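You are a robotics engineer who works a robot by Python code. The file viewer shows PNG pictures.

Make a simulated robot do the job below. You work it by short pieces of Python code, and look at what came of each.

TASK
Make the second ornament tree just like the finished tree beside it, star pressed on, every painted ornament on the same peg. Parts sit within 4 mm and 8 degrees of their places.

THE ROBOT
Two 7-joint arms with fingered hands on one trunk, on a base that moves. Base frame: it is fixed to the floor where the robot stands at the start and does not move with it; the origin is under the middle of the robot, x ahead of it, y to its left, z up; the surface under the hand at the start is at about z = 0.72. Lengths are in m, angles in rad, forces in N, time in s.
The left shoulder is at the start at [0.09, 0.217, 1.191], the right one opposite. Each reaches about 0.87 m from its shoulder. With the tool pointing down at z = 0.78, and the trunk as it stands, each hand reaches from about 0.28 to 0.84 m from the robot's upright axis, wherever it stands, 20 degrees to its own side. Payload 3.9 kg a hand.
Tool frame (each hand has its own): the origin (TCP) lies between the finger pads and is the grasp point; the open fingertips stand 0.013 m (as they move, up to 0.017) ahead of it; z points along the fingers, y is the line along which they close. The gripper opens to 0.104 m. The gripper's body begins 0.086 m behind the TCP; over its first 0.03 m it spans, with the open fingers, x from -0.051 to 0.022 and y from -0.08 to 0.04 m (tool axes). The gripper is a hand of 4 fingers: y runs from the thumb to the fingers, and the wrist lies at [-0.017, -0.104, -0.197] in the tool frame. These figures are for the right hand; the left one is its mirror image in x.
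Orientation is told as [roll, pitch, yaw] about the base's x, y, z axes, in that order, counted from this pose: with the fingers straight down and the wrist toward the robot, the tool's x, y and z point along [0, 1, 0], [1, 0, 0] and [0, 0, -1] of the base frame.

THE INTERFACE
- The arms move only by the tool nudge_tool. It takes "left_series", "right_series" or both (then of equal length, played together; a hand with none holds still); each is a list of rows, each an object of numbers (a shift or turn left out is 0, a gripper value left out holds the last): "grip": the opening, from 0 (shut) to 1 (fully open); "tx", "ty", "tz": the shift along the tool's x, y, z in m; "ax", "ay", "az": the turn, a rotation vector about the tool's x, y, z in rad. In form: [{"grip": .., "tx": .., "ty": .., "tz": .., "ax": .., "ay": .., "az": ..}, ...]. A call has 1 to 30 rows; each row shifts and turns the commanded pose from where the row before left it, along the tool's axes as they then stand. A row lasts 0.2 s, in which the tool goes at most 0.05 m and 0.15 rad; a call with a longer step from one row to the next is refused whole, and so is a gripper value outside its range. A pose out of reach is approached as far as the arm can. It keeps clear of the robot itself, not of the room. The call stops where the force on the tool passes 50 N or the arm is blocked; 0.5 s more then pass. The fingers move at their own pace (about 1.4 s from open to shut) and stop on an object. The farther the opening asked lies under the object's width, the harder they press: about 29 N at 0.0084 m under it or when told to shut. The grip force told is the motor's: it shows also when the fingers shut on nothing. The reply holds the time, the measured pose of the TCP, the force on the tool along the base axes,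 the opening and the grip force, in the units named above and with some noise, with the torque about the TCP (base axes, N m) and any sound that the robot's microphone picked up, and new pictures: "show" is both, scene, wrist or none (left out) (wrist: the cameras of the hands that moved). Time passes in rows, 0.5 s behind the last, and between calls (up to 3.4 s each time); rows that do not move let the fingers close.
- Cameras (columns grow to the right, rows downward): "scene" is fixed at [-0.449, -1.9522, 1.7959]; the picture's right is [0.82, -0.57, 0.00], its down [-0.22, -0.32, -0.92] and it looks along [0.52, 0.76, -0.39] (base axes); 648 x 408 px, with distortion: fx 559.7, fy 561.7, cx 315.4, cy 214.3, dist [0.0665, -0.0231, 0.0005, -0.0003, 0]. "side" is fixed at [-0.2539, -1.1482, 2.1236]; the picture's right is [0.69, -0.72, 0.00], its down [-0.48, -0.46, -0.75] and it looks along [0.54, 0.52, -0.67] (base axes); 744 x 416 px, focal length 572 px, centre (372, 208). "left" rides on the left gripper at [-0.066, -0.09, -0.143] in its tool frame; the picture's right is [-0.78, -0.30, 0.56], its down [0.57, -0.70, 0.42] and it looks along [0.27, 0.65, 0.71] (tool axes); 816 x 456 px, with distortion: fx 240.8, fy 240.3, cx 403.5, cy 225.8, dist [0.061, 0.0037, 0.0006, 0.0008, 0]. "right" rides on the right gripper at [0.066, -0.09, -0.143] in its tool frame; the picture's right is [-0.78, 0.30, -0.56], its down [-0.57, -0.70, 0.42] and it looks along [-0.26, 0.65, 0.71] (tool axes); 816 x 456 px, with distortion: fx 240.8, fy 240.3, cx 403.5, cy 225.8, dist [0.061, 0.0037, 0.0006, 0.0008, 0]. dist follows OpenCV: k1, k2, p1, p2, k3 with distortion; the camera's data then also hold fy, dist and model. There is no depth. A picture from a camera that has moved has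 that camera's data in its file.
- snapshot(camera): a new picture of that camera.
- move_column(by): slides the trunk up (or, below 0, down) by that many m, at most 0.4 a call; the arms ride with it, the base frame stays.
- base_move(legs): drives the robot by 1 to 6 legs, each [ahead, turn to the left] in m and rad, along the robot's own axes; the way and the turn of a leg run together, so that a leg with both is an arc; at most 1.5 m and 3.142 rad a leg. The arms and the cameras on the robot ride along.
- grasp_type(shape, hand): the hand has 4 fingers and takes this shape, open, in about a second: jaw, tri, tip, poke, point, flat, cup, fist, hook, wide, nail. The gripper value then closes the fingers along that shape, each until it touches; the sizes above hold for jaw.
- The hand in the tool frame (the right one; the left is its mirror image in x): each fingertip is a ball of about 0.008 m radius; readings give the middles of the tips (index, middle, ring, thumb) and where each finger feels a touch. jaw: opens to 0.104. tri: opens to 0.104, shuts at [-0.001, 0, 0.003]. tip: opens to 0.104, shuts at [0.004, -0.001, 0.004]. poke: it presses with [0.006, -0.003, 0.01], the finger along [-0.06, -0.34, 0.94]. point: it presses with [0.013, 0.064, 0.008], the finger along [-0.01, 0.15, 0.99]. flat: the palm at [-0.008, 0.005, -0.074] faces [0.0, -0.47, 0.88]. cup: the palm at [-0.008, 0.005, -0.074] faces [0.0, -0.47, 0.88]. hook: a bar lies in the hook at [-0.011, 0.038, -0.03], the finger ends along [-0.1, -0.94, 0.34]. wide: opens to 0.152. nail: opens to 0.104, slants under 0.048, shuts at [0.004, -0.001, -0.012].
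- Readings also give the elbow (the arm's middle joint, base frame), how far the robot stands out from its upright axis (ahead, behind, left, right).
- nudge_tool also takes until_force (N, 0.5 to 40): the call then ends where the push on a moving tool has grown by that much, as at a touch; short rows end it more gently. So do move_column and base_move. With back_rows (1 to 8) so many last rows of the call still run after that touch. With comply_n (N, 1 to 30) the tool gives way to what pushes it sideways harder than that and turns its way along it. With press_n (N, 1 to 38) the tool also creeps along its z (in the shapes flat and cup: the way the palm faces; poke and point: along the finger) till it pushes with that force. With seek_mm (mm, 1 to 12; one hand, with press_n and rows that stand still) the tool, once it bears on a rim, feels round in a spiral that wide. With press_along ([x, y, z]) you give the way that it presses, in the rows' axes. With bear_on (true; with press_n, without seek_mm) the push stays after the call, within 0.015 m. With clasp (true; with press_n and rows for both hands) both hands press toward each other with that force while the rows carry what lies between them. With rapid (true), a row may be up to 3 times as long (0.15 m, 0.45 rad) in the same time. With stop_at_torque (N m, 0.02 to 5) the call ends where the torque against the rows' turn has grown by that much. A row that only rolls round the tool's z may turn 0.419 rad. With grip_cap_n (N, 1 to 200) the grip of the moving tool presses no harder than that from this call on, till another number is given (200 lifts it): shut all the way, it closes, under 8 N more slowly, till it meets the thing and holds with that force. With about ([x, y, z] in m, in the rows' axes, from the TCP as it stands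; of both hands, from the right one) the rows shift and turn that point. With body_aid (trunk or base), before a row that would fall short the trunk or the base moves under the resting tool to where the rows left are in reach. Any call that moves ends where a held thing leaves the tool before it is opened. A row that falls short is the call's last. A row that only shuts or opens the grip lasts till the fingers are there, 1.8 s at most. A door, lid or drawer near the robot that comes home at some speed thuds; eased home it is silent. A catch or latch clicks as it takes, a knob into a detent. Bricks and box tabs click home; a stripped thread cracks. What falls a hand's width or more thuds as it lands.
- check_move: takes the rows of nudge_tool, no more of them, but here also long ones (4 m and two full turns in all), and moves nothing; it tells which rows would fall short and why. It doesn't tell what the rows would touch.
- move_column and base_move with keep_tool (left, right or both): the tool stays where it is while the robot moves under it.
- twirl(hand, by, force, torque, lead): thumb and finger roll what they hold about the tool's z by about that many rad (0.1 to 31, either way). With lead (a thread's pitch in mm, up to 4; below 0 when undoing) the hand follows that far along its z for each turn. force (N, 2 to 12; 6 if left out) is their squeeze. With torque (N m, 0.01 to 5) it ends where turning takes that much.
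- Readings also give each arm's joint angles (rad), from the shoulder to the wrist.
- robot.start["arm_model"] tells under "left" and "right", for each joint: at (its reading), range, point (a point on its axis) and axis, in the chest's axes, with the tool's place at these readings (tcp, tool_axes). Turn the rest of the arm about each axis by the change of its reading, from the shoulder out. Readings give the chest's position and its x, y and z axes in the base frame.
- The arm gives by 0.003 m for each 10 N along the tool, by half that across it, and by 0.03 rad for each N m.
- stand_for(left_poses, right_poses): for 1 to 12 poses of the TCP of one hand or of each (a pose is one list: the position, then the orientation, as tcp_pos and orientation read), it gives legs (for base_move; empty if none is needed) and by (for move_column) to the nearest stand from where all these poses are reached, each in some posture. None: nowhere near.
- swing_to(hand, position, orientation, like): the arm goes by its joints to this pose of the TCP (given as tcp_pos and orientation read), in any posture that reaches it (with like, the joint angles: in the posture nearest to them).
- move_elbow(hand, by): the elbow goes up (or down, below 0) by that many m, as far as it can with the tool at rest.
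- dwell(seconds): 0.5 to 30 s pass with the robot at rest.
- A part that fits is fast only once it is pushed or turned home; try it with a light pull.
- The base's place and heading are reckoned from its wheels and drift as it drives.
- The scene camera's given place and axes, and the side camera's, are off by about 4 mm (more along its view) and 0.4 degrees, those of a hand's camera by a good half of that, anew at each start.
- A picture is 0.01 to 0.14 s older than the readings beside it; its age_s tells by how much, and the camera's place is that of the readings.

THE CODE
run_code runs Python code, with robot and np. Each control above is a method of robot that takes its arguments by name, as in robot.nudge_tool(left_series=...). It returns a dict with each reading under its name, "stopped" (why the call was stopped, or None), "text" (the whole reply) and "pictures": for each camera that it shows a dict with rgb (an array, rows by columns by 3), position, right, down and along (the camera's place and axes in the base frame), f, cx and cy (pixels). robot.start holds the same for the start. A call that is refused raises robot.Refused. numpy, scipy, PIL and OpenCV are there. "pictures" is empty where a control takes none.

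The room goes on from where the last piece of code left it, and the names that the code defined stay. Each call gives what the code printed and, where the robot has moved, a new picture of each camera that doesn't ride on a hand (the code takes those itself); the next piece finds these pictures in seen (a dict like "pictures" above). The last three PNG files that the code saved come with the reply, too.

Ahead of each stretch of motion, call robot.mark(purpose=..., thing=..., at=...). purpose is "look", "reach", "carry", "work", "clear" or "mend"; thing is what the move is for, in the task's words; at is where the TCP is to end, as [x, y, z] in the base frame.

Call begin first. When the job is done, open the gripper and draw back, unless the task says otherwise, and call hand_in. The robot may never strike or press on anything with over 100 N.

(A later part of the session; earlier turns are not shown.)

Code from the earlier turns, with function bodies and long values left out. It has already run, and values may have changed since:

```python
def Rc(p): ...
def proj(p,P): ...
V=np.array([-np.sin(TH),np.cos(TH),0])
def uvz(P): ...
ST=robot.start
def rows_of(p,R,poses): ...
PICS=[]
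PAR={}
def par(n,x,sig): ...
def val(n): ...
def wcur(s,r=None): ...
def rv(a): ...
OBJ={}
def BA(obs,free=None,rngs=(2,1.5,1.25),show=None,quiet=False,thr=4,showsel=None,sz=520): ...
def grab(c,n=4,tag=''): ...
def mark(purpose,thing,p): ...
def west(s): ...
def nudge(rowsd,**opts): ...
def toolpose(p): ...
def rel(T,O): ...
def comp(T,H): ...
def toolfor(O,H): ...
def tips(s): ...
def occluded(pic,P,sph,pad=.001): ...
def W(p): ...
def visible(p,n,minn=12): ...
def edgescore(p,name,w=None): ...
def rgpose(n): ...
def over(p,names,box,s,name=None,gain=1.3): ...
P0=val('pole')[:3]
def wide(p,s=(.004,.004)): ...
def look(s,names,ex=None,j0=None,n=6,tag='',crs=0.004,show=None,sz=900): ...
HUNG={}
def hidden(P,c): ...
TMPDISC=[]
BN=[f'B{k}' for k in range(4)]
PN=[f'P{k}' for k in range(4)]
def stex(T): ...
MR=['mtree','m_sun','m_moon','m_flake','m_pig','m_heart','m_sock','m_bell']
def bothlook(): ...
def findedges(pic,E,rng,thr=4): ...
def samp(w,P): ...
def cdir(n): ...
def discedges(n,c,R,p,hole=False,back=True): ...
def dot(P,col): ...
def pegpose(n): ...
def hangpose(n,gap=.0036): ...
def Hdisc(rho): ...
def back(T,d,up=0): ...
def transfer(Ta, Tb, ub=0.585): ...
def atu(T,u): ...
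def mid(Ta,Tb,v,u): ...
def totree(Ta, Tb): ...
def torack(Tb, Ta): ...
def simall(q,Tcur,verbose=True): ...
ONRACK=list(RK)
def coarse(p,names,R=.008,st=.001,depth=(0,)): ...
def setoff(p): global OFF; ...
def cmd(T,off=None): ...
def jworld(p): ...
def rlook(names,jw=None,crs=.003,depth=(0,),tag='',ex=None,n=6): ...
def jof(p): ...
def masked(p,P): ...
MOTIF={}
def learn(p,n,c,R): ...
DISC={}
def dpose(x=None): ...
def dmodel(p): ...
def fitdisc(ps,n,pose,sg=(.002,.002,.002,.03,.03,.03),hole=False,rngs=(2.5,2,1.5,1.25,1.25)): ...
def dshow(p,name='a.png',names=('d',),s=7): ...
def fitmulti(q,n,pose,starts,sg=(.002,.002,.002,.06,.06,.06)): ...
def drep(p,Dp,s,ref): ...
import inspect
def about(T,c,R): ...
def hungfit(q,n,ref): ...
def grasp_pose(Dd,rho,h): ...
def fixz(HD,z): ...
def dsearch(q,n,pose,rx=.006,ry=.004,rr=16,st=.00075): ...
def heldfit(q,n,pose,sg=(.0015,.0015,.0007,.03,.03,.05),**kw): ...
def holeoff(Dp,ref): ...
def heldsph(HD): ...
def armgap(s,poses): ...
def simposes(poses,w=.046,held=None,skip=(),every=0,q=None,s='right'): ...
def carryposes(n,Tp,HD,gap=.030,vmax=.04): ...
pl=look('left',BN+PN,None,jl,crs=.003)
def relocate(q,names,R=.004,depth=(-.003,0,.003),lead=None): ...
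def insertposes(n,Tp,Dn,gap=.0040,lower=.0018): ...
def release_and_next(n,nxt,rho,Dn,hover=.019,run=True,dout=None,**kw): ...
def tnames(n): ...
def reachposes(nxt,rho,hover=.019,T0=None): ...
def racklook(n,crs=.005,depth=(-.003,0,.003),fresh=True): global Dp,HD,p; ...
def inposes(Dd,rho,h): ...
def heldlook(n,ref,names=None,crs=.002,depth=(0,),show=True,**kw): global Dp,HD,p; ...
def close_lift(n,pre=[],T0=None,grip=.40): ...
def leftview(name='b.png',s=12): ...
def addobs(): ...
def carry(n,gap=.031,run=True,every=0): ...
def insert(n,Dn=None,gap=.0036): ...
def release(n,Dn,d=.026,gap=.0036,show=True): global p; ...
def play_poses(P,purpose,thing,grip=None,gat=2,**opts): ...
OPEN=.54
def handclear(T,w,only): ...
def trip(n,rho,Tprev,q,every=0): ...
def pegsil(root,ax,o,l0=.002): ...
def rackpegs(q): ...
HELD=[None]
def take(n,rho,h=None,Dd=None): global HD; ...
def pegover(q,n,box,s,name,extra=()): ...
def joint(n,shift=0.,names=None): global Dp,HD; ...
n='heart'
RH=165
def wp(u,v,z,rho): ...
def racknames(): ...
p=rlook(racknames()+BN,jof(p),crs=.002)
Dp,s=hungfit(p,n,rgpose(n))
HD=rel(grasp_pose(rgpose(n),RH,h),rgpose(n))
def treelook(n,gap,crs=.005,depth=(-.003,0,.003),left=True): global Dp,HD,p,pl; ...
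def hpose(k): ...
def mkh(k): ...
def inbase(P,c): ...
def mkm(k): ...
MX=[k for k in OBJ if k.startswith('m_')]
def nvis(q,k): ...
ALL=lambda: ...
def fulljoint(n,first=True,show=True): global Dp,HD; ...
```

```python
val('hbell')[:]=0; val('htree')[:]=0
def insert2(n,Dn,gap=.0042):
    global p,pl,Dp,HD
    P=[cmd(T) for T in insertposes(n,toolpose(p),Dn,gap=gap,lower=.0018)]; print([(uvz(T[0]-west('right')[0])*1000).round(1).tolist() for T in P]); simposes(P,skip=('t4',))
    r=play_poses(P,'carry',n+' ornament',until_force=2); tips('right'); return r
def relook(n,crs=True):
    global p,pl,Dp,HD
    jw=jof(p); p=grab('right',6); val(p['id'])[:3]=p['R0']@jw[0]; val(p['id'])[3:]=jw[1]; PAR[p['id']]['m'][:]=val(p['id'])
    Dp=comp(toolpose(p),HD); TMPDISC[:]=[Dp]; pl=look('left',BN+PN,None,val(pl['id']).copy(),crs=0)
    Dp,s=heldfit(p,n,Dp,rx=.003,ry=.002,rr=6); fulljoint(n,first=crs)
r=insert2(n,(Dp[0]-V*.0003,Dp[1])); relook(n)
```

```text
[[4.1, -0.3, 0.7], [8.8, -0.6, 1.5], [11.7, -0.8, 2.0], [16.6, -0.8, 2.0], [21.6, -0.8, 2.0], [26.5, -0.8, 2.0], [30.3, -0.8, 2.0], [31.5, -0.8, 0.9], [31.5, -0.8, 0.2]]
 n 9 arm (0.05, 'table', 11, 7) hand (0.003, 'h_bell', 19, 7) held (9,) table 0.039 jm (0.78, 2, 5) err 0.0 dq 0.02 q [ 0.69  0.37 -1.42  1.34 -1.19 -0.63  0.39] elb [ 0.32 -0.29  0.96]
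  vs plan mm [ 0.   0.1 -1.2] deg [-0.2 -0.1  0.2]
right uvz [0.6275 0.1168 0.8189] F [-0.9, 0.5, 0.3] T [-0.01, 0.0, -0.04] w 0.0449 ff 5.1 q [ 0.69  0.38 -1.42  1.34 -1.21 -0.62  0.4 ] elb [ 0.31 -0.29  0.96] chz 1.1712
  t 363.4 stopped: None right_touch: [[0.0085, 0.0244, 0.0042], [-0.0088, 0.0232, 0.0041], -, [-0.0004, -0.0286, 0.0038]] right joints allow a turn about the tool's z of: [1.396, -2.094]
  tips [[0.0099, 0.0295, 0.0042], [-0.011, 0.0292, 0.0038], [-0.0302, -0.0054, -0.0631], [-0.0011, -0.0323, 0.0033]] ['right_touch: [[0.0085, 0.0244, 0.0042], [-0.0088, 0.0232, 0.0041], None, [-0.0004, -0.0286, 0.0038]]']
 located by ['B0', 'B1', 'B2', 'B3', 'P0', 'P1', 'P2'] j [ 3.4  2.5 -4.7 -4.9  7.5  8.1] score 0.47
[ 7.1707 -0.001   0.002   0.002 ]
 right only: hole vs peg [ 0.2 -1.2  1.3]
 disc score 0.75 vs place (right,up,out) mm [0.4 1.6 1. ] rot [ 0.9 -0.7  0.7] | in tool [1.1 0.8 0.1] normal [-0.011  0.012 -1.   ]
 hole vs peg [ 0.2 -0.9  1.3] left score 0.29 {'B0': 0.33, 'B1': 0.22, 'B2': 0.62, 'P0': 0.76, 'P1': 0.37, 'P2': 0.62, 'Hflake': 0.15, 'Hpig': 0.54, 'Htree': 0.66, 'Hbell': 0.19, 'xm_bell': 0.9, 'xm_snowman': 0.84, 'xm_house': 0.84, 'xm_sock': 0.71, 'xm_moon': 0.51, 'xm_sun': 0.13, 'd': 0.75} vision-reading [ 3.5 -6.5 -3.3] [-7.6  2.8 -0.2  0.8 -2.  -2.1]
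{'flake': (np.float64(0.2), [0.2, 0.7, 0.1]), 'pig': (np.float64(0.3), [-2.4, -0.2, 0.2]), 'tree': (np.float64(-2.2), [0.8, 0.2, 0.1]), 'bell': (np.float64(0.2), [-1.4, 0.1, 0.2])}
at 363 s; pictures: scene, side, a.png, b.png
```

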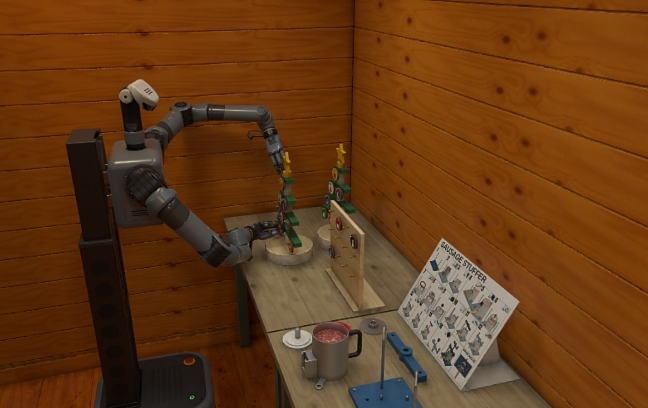

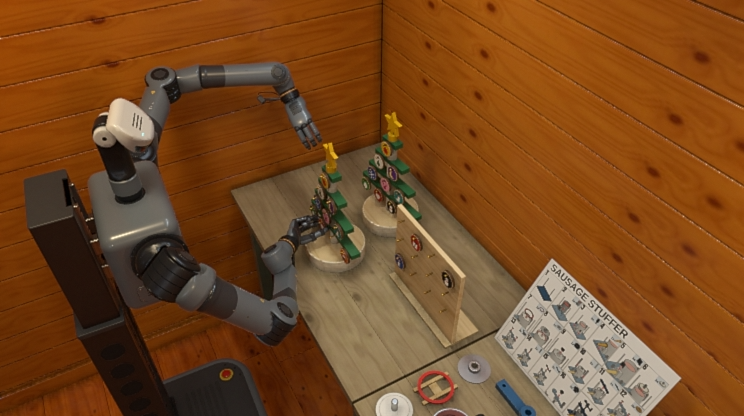

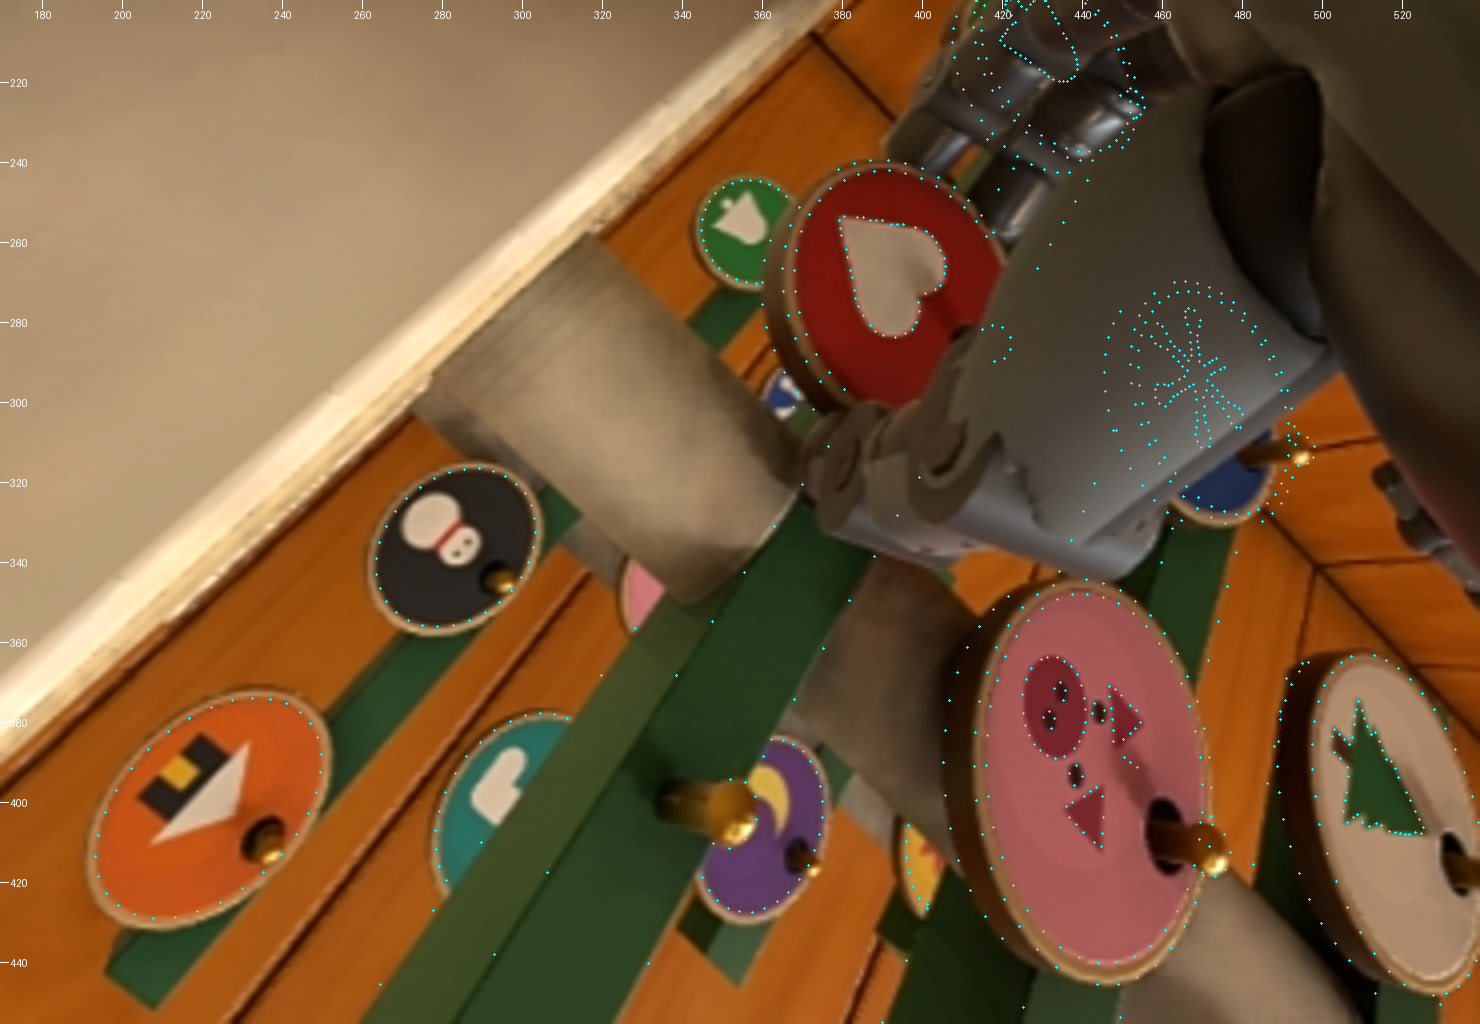

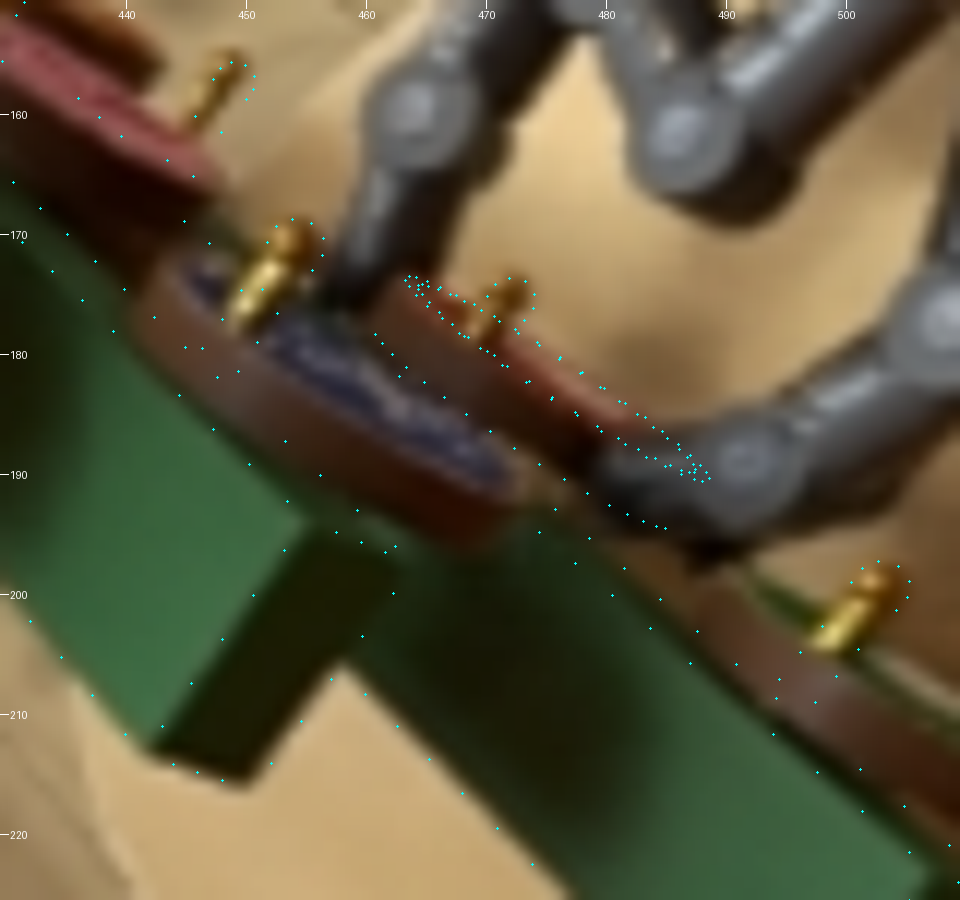

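```python
def release2(n,dz,du=0.,dx=0.,d=.028):
    Tp=toolpose(p); R=hangpose(n)[1]; T1=(Tp[0]+R[:,1]*dz+R[:,2]*du+R[:,0]*dx,Tp[1]); out=lambda d:cmd((T1[0]+R[:,2]*d,T1[1]))
    rows=rows_of(*west('right'),[cmd(T1)])+[{'grip':OPEN}]+rows_of(*cmd(T1),[out(d*.2),out(d*.6),out(d)])
    mark('clear',n+' ornament',out(d)[0]); r=nudge({'right':rows}); tips('right'); HUNG[n]=hangpose(n); TMPDISC[:]=[]; addobs(); mkh(n)
def survey(fixed=(),show=True,box=(170,200,540,456)):
    global p,pl
    jw=jof(p); p=grab('right',6); val(p['id'])[:3]=p['R0']@jw[0]; val(p['id'])[3:]=jw[1]; PAR[p['id']]['m'][:]=val(p['id']); wide(p,(.005,.004)); PAR[p['id']]['m'][3:]=0
    names=[k for k in ALL()+racknames() if nvis(p,k)>=5]; coarse(p,[k for k in names if k[0] in 'BPH'],R=.004,st=.001,depth=(-.002,0,.002))
    BA([(p,k) for k in names],free=['j'],rngs=(2.5,2,1.5),thr=3,quiet=True)
    BA([(p,k) for k in names],free=['j']+['h'+k for k in HUNG],rngs=(3,2,1.5,1.25),thr=3,quiet=True); setoff(p)
    print({k:round(float(edgescore(p,k)),2) for k in names},'vision-reading',(uvz(toolpose(p)[0]-wcur('right',ST)[0])*1000).round(1))
    print({k:(round(float(val('h'+k)[0]*1000),1),np.degrees(val('h'+k)[1:]).round(1).tolist()) for k in HUNG if 'H'+k in names})
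    if show: over(p,names,box,4,'a.png')
release2('heart',-.0009,.0003); survey()
```

```text
vs plan mm [ 1.1 -0.9 -0.6] deg [ 0.1  0.1 -0.3]
right uvz [0.6003 0.1158 0.8182] F [-0.3, 0.9, -0.4] T [-0.01, 0.03, 0.01] w 0.0568 ff 0.1 q [ 0.64  0.39 -1.44  1.42 -1.18 -0.68  0.32] elb [ 0.3  -0.29  0.96] chz 1.1711
  t 365.6 stopped: None right joints allow a turn about the tool's z of: [1.571, -2.269]
  tips [[0.0097, 0.0363, 0.0043], [-0.011, 0.0358, 0.0042], [-0.0301, -0.0066, -0.054], [0.0, -0.0367, 0.0026]] []
{'B0': 0.41, 'B1': 0.25, 'B2': 0.18, 'P0': 0.53, 'P1': 0.74, 'P2': 0.8, 'Hpig': 0.56, 'Htree': 0.69, 'Hbell': 0.75, 'Hheart': 0.75, 'xm_bell': 0.93, 'xm_heart': 0.5, 'xm_snowman': 0.77, 'xm_house': 0.83, 'xm_sock': 0.77, 'xm_moon': 0.48} vision-reading [ 2.6 -5.5 -3.6]
{'pig': (0.4, [-2.6, 0.0, 0.1]), 'tree': (-2.1, [0.6, 0.3, 0.2]), 'bell': (-2.7, [2.3, 0.8, 0.3]), 'heart': (1.2, [3.9, -0.4, 0.4])}
at 366 s; pictures: scene, side, a.png
```

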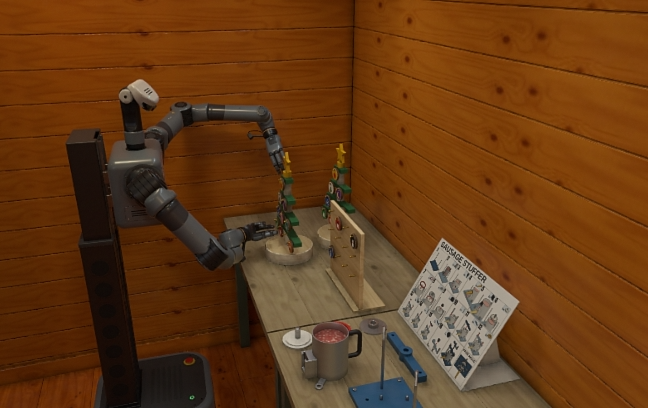

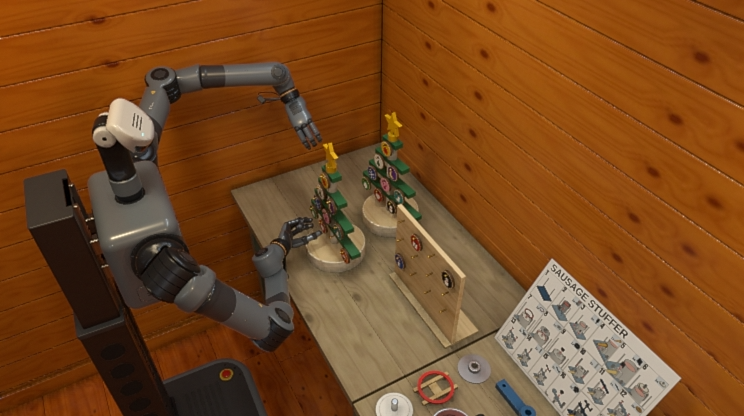

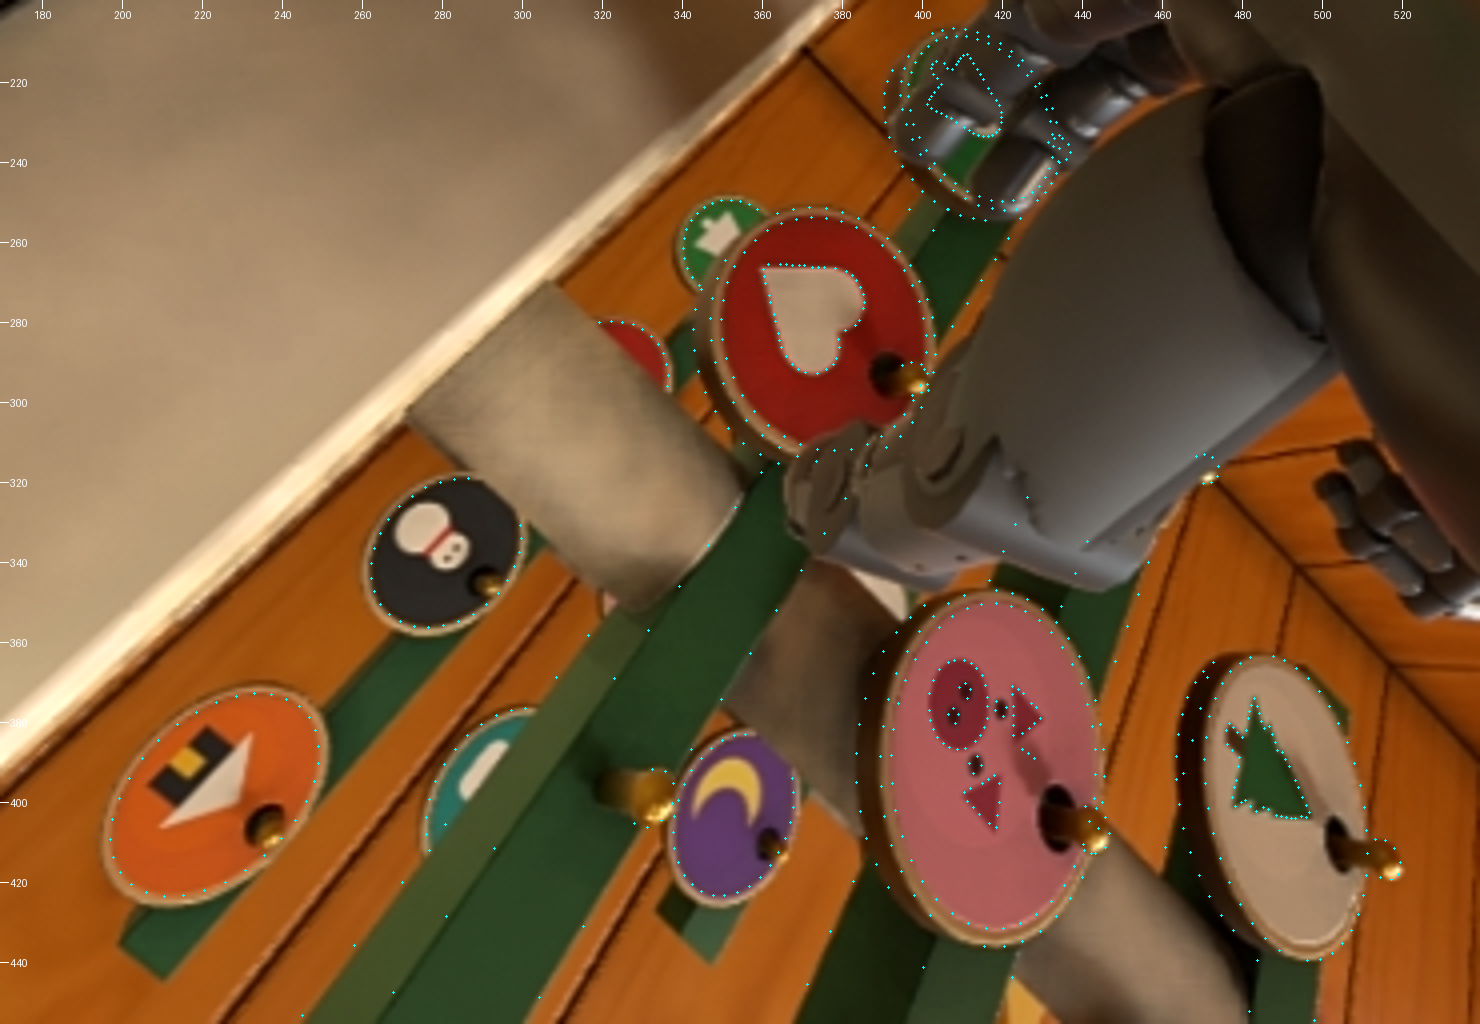

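```python
n='snowman'; P=reachposes(n,RH,hover=.022); simposes(P,w=.058,every=3)
assert armgap('right',P)>.05
r=play_poses(P,'reach','snowman ornament'); tips('right')
p=rlook(racknames(),jof(p),crs=.006,depth=(-.003,0,.003)); p=rlook(racknames()+BN,jof(p),crs=.001)
print(learn(p,n,*rgpose(n))); Dp,s=hungfit(p,n,rgpose(n)); HD=drep(p,Dp,s,rgpose(n)); Dp=fitdisc([p],n,Dp,sg=(1e-5,)*6,rngs=(1.25,)); over(p,racknames()+BN+['d'],(130,0,680,456),2.6,'a.png')
```

```text
0 [0.584 0.106 0.822] [ 0.62  0.44 -1.45  1.5  -1.17 -0.7   0.29] [ 0.3  -0.31  0.95] (0.063, 'table') (0.026, 't4', 44) (9,)
    3 [ 0.578 -0.008  0.858] [ 0.58  0.85 -1.4   1.83 -1.21 -0.63  0.38] [ 0.27 -0.41  1.  ] (0.101, 'table') (0.03, 't4', 7) (9,)
    6 [ 0.587 -0.126  0.895] [ 0.59  1.26 -1.31  1.97 -1.47 -0.5   0.81] [ 0.23 -0.48  1.09] (0.149, 'table') (0.038, 't4', 7) (9,)
    9 [ 0.638 -0.234  0.929] [ 0.79  1.5  -1.34  1.85 -1.95 -0.44  1.57] [ 0.22 -0.5   1.17] (0.197, 'lowstuff') (0.109, 'rackorn', 7) (9,)
    12 [ 0.692 -0.341  0.962] [ 1.05  1.57 -1.48  1.61 -2.4  -0.55  2.19] [ 0.22 -0.5   1.21] (0.187, 'lowstuff') (0.055, 'rackorn', 7) (9,)
    15 [ 0.745 -0.387  0.977] [ 1.15  1.46 -1.54  1.33 -2.59 -0.64  2.44] [ 0.26 -0.48  1.2 ] (0.162, 'pot') (0.002, 'rackorn', 7) (9,)
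 n 16 arm (0.063, 'table', 11, 0) hand (0.002, 'rackorn', 7, 15) held (9,) table 0.042 jm (0.27, 5, 15) err 0.0 dq 0.26 q [ 1.15  1.46 -1.54  1.33 -2.59 -0.64  2.44] elb [ 0.26 -0.48  1.2 ]
  vs plan mm [ 1.  -0.4 -1.5] deg [-0.   0.   0.3]
right uvz [ 0.7461 -0.3875  0.9751] F [-0.4, 0.3, 0.7] T [0.01, 0.0, 0.01] w 0.0568 ff 0.0 q [ 1.16  1.45 -1.54  1.32 -2.59 -0.65  2.44] elb [ 0.26 -0.48  1.2 ] chz 1.1714
  t 369.2 stopped: None right joints allow a turn about the tool's z of: [1.571, -3.142]
  tips [[0.0097, 0.0363, 0.0043], [-0.011, 0.0358, 0.0042], [-0.0301, -0.0066, -0.054], [0.0, -0.0367, 0.0026]] []
 located by 4, score 0.60; vision-reading [ 4.8 -7.5 -2.7]
 located by 8, score 0.47; vision-reading [ 5.2 -7.3 -2.5]
56
 disc score 0.83 vs place (right,up,out) mm [ 0.  -0.1  0.1] rot [0.  0.1 0. ] | in tool [-1.5  3.3 19. ] normal [ 0.004  0.007 -1.   ]
at 369 s; pictures: scene, side, a.png
```

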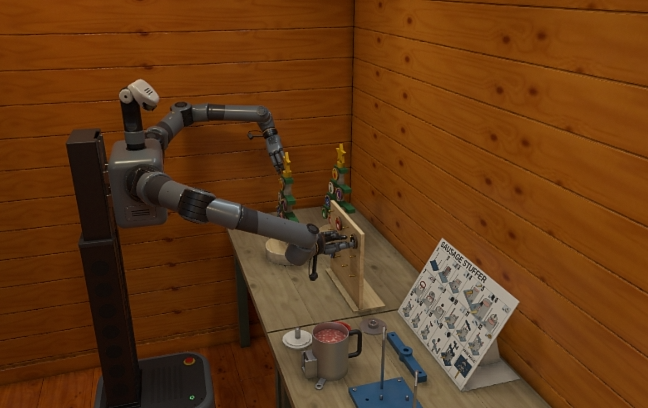

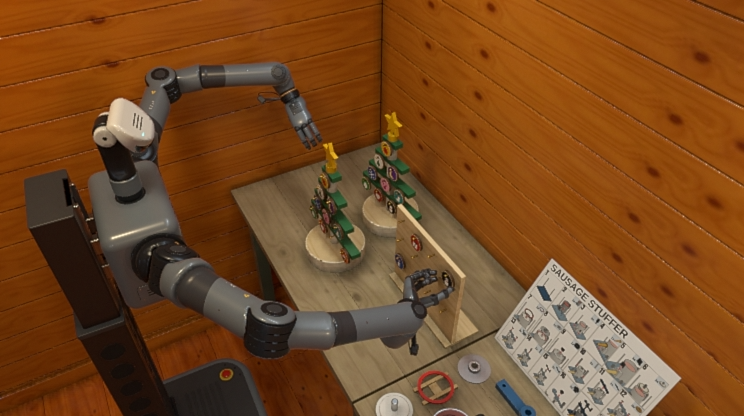

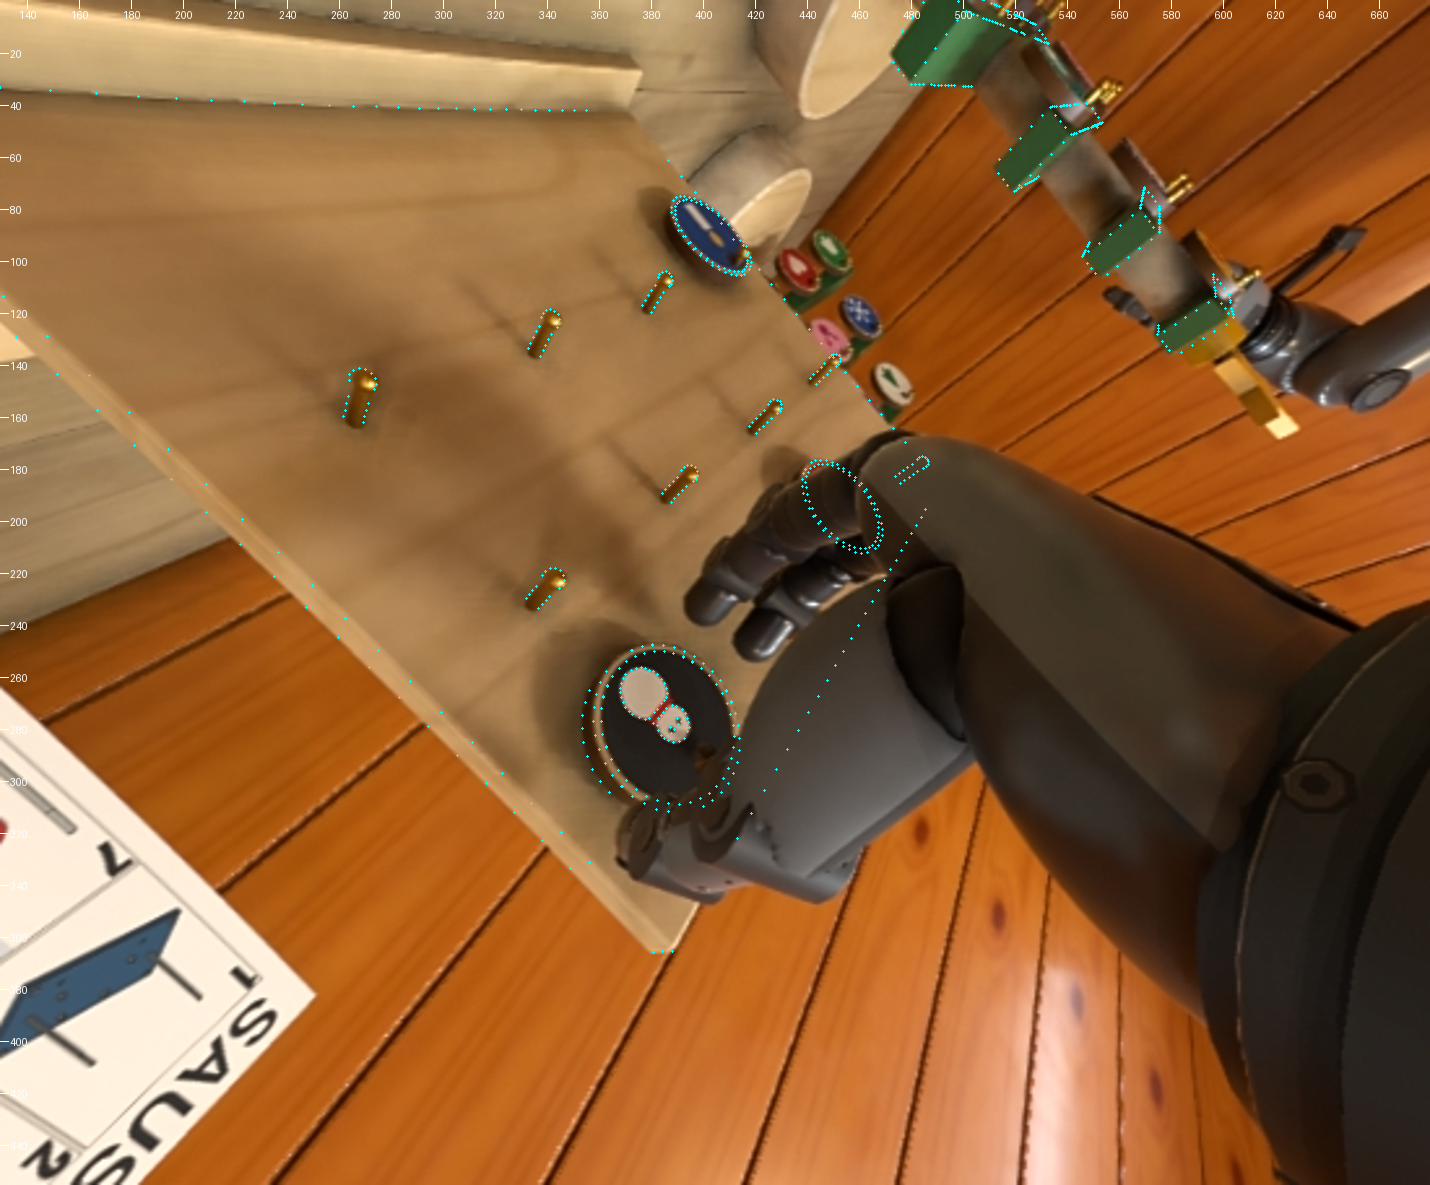

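```python
h=np.array([-.0004,.0022,.0021]); P=inposes(rgpose(n),RH,h); rows=rows_of(*west('right'),P); print(robot.check_move(right_series=rows)['text'].split('\n')[0])
mark('reach','snowman ornament',P[-1][0]); close_lift(n,rows+[{}],P[-1]); HELD[0]=n
HD=rel(grasp_pose(rgpose(n),RH,h),rgpose(n)); heldlook(n,rgpose(n),racknames()+BN)
carry(n,gap=.033,run=False,every=2)
Th=toolfor(hangpose(n),HD); print([[handclear(back(Th,d),.056,(k,))[0] for k in ('base2','table','h_house','h_heart','h_pig','h_sock','stack','pole')] for d in (0,.01,.02,.03)])
```

```text
every row is in reach
  vs plan mm [0.1 0.3 1.1] deg [-0.  -0.2  0.1]
right uvz [ 0.7624 -0.3854  0.9803] F [-0.7, 0.0, 0.7] T [-0.02, -0.03, 0.02] w 0.0461 ff 4.9 q [ 1.18  1.41 -1.54  1.27 -2.6  -0.64  2.46] elb [ 0.27 -0.47  1.2 ] chz 1.1714
  t 371.8 stopped: None right_touch: [[0.0078, 0.0249, 0.0042], [-0.0087, 0.0242, 0.0043], -, [0.0011, -0.0258, 0.0036]] right joints allow a turn about the tool's z of: [1.396, -1.222]
  tips [[0.0097, 0.0305, 0.0046], [-0.0113, 0.0306, 0.0037], [-0.03, -0.0075, -0.0596], [0.0008, -0.0326, 0.0033]] ['right_touch: [[0.0078, 0.0249, 0.0042], [-0.0087, 0.0242, 0.0043], None, [0.0011, -0.0258, 0.0036]]']
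 located by 8, score 0.50; vision-reading [ 4.2 -7.8 -4.9]
 disc score 0.86 vs place (right,up,out) mm [1.4 1.5 1.9] rot [-0.8  0.1 -0.7] | in tool [0.6 1.  1.8] normal [-0.019 -0.009 -1.   ]
 hole vs peg [ 1.6 -1.   1.7]
    0 [ 0.723 -0.378  0.978] [ 1.13  1.53 -1.53  1.45 -2.53 -0.61  2.36] [ 0.24 -0.49  1.21] (0.175, 'pot') (0.023, 'rackorn', 7) (0.025, 'rackorn')
    2 [ 0.684 -0.323  0.957] [ 1.    1.57 -1.46  1.66 -2.33 -0.51  2.08] [ 0.22 -0.5   1.2 ] (0.187, 'lowstuff') (0.062, 'rackorn', 7) (0.064, 'rackorn')
    4 [ 0.65  -0.259  0.933] [ 0.83  1.53 -1.36  1.8  -2.05 -0.45  1.69] [ 0.22 -0.5   1.18] (0.195, 'lowstuff') (0.096, 'rackorn', 7) (0.098, 'rackorn')
    6 [ 0.617 -0.194  0.909] [ 0.64  1.41 -1.26  1.9  -1.76 -0.43  1.23] [ 0.22 -0.5   1.14] (0.183, 'lowstuff') (0.08, 't4', 4) (0.104, 't4')
    8 [ 0.587 -0.129  0.884] [ 0.5   1.23 -1.23  1.94 -1.49 -0.46  0.77] [ 0.22 -0.48  1.08] (0.141, 'table') (0.033, 't4', 7) (0.045, 't4')
    10 [ 0.578 -0.058  0.857] [ 0.47  0.98 -1.28  1.87 -1.32 -0.52  0.44] [ 0.24 -0.44  1.02] (0.107, 'table') (0.029, 't4', 7) (0.03, 't4')
    12 [0.578 0.011 0.831] [ 0.49  0.73 -1.33  1.73 -1.25 -0.59  0.28] [ 0.26 -0.39  0.97] (0.081, 'table') (0.03, 't4', 44) (0.031, 't4')
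    14 [0.597 0.04  0.82 ] [ 0.53  0.61 -1.34  1.6  -1.24 -0.58  0.28] [ 0.27 -0.36  0.96] (0.063, 'table') (0.012, 't4', 44) (0.013, 't4')
 n 15 arm (0.063, 'table', 11, 14) hand (0.012, 't4', 44, 14) held (0.013, 't4', 0, 14) table 0.045 jm (0.33, 5, 0) err 0.0 dq 0.24 q [ 0.53  0.61 -1.34  1.6  -1.24 -0.58  0.28] elb [ 0.27 -0.36  0.96]
 other arm 0.27
[[0.011, 0.038, 0.008, 0.007, 0.038, 0.029, 0.001, 0.01], [0.011, 0.038, 0.01, 0.009, 0.039, 0.03, 0.011, 0.02], [0.011, 0.038, 0.017, 0.015, 0.042, 0.034, 0.021, 0.03], [0.012, 0.038, 0.025, 0.024, 0.046, 0.039, 0.031, 0.04]]
at 372 s; pictures: scene, side, a.png
```

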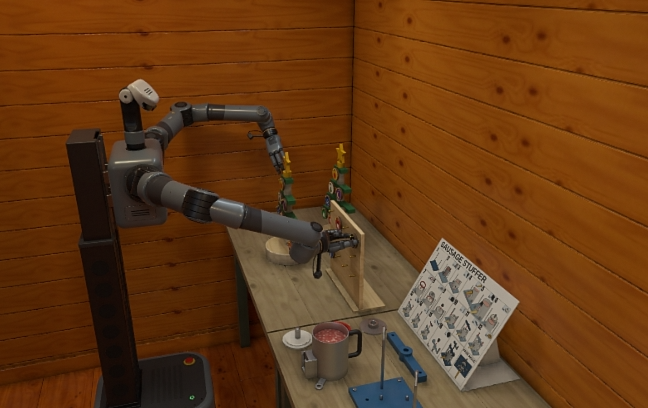

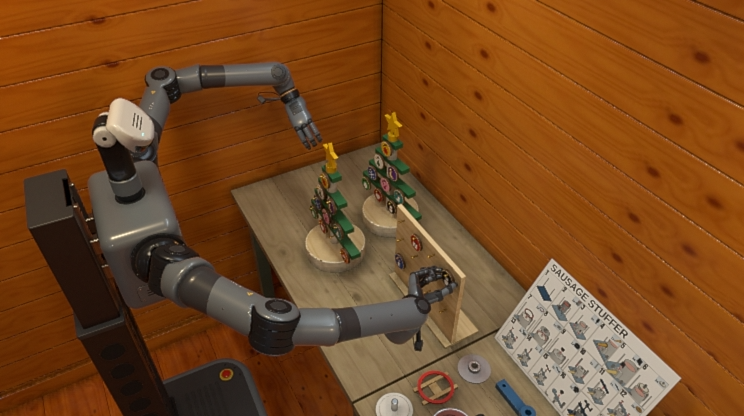

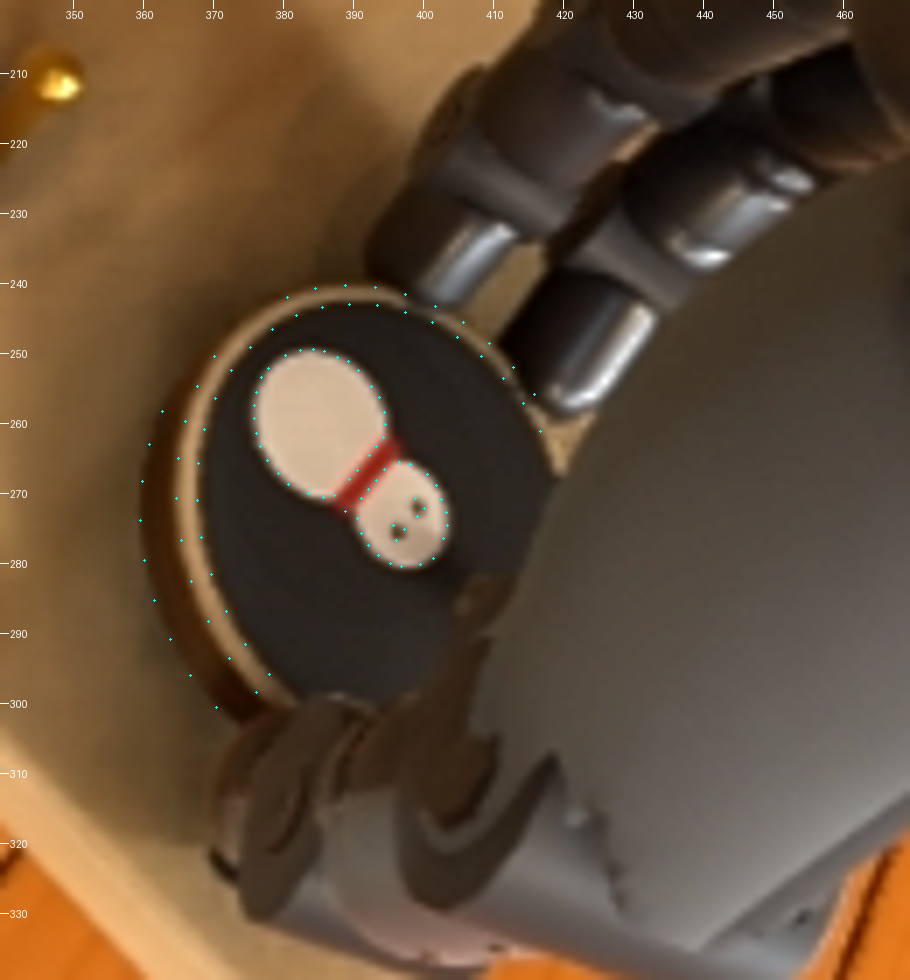

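```python
j0=val(p['id']).copy(); res=[]
for names in (racknames(),racknames()+BN,racknames()+BN+['x'+k for k in MX if k in('m_bell','m_heart','m_flake','m_tree')],['rp','g_candle']):
    val(p['id'])[:]=j0; BA([(p,k) for k in names if nvis(p,k)>=5],free=['j'],rngs=(2,1.5,1.25,1.25),thr=3,quiet=True)
    print(holeoff(comp(toolpose(p),HD),rgpose(n)),(val(p['id'])*1000).round(1),[round(float(edgescore(p,k)),2) for k in racknames()]); res.append(val(p['id']).copy())
val(p['id'])[:]=j0
```

```text
[ 1.8 -1.   1.7] [-7.4  2.  -1.9 -0.3 -1.  -3.4] [0.62, 0.63, 0.48, 0.64]
[ 1.8 -1.1  1.8] [-7.4  1.8 -1.9  0.4 -0.9 -3.3] [0.64, 0.63, 0.47, 0.63]
[ 2.  -1.2  2. ] [-7.6  1.5 -2.2  1.7 -1.7 -3.2] [0.67, 0.63, 0.46, 0.62]
[ 1.9 -0.8  2. ] [-7.   2.  -2.2  0.3  0.2 -1.9] [0.66, 0.61, 0.43, 0.66]
at 372 s; pictures: none, as the robot has not moved
```

```python
HD=fixz(HD,.0025); print(holeoff(comp(toolpose(p),HD),rgpose(n)))
P=[cmd(T) for T in carryposes(n,toolpose(p),HD,.033)]; simposes(P[5:],held=heldsph(HD))
JT=jof(PICS[-5]) 
jh=[q for q in PICS if q['cam']=='right' and abs(q['st']['clock']-361.4)<.2][-1]
r=play_poses(P,'carry','snowman ornament'); tips('right'); ONRACK.remove(n); HELD[0]=None
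val(p['id']); p=jh; relook(n)
```

```text
[ 1.1 -0.8  1. ]
 n 15 arm (0.063, 'table', 11, 14) hand (0.013, 't4', 44, 14) held (0.013, 't4', 0, 14) table 0.045 jm (0.34, 5, 0) err 0.0 dq 0.24 q [ 0.53  0.61 -1.34  1.6  -1.24 -0.58  0.28] elb [ 0.27 -0.36  0.96]
  vs plan mm [1.1 1.6 1.1] deg [ 0.3 -0.   0.2]
right uvz [0.597  0.0408 0.8211] F [-0.5, 0.3, -0.3] T [0.02, -0.02, 0.01] w 0.0458 ff 5.0 q [ 0.58  0.63 -1.4   1.6  -1.22 -0.62  0.33] elb [ 0.28 -0.36  0.97] chz 1.1707
  t 376.2 stopped: None right_touch: [[0.0084, 0.0251, 0.0041], [-0.0095, 0.0239, 0.0037], -, [0.0009, -0.0256, 0.0042]] right joints allow a turn about the tool's z of: [2.269, -2.793]
  tips [[0.0097, 0.0305, 0.0046], [-0.0113, 0.0306, 0.0037], [-0.0308, -0.0051, -0.0622], [0.0005, -0.0326, 0.0027]] ['right_touch: [[0.0084, 0.0251, 0.0041], [-0.0095, 0.0239, 0.0037], None, [0.0009, -0.0256, 0.0042]]']
 located by ['B0', 'B1', 'B2', 'B3', 'P0', 'P1', 'P2'] j [ 3.3  3.2 -4.8 -6.2  7.8  6.3] score 0.48
[7.5679 0.     0.     0.    ]
 right only: hole vs peg [-3.4  1.  29.7]
 disc score 0.81 vs place (right,up,out) mm [-2.8  3.  28.8] rot [-1.2  0.2 -0.4] | in tool [0.5 1.6 3.2] normal [-0.041 -0.017 -0.999]
 hole vs peg [-2.7  0.5 28.5] left score 0.87 {'B0': 0.65, 'B1': 0.23, 'B2': 0.35, 'P0': 0.52, 'P1': 0.62, 'P2': 0.59, 'P3': 0.41, 'Hmoon': 0.67, 'Hsun': 0.59, 'Hsock': 0.7, 'Hhouse': 0.71, 'Htree': 0.74, 'Hbell': 0.3, 'Hheart': 0.62, 'xm_bell': 0.83, 'xm_heart': 0.77, 'xm_snowman': 0.85, 'xm_house': 0.58, 'xm_moon': 0.44, 'rack': 0.39, 'd': 0.81} vision-reading [ 3.1 -6.4 -4.5] [-7.4  1.  -1.5  3.1 -0.6  0.1]
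{'moon': (np.float64(-1.0), [2.6, -0.3, 0.0]), 'sun': (np.float64(-1.5), [0.7, 0.3, 0.3]), 'sock': (np.float64(-1.4), [3.1, 2.5, 0.8]), 'house': (np.float64(-3.2), [2.9, 2.1, -0.4]), 'tree': (np.float64(-2.0), [0.2, 0.2, 0.0]), 'bell': (np.float64(-1.9), [0.6, 0.0, 0.2]), 'heart': (np.float64(-0.8), [0.9, -0.2, 0.2])}
at 376 s; pictures: scene, side, a.png, b.png
```

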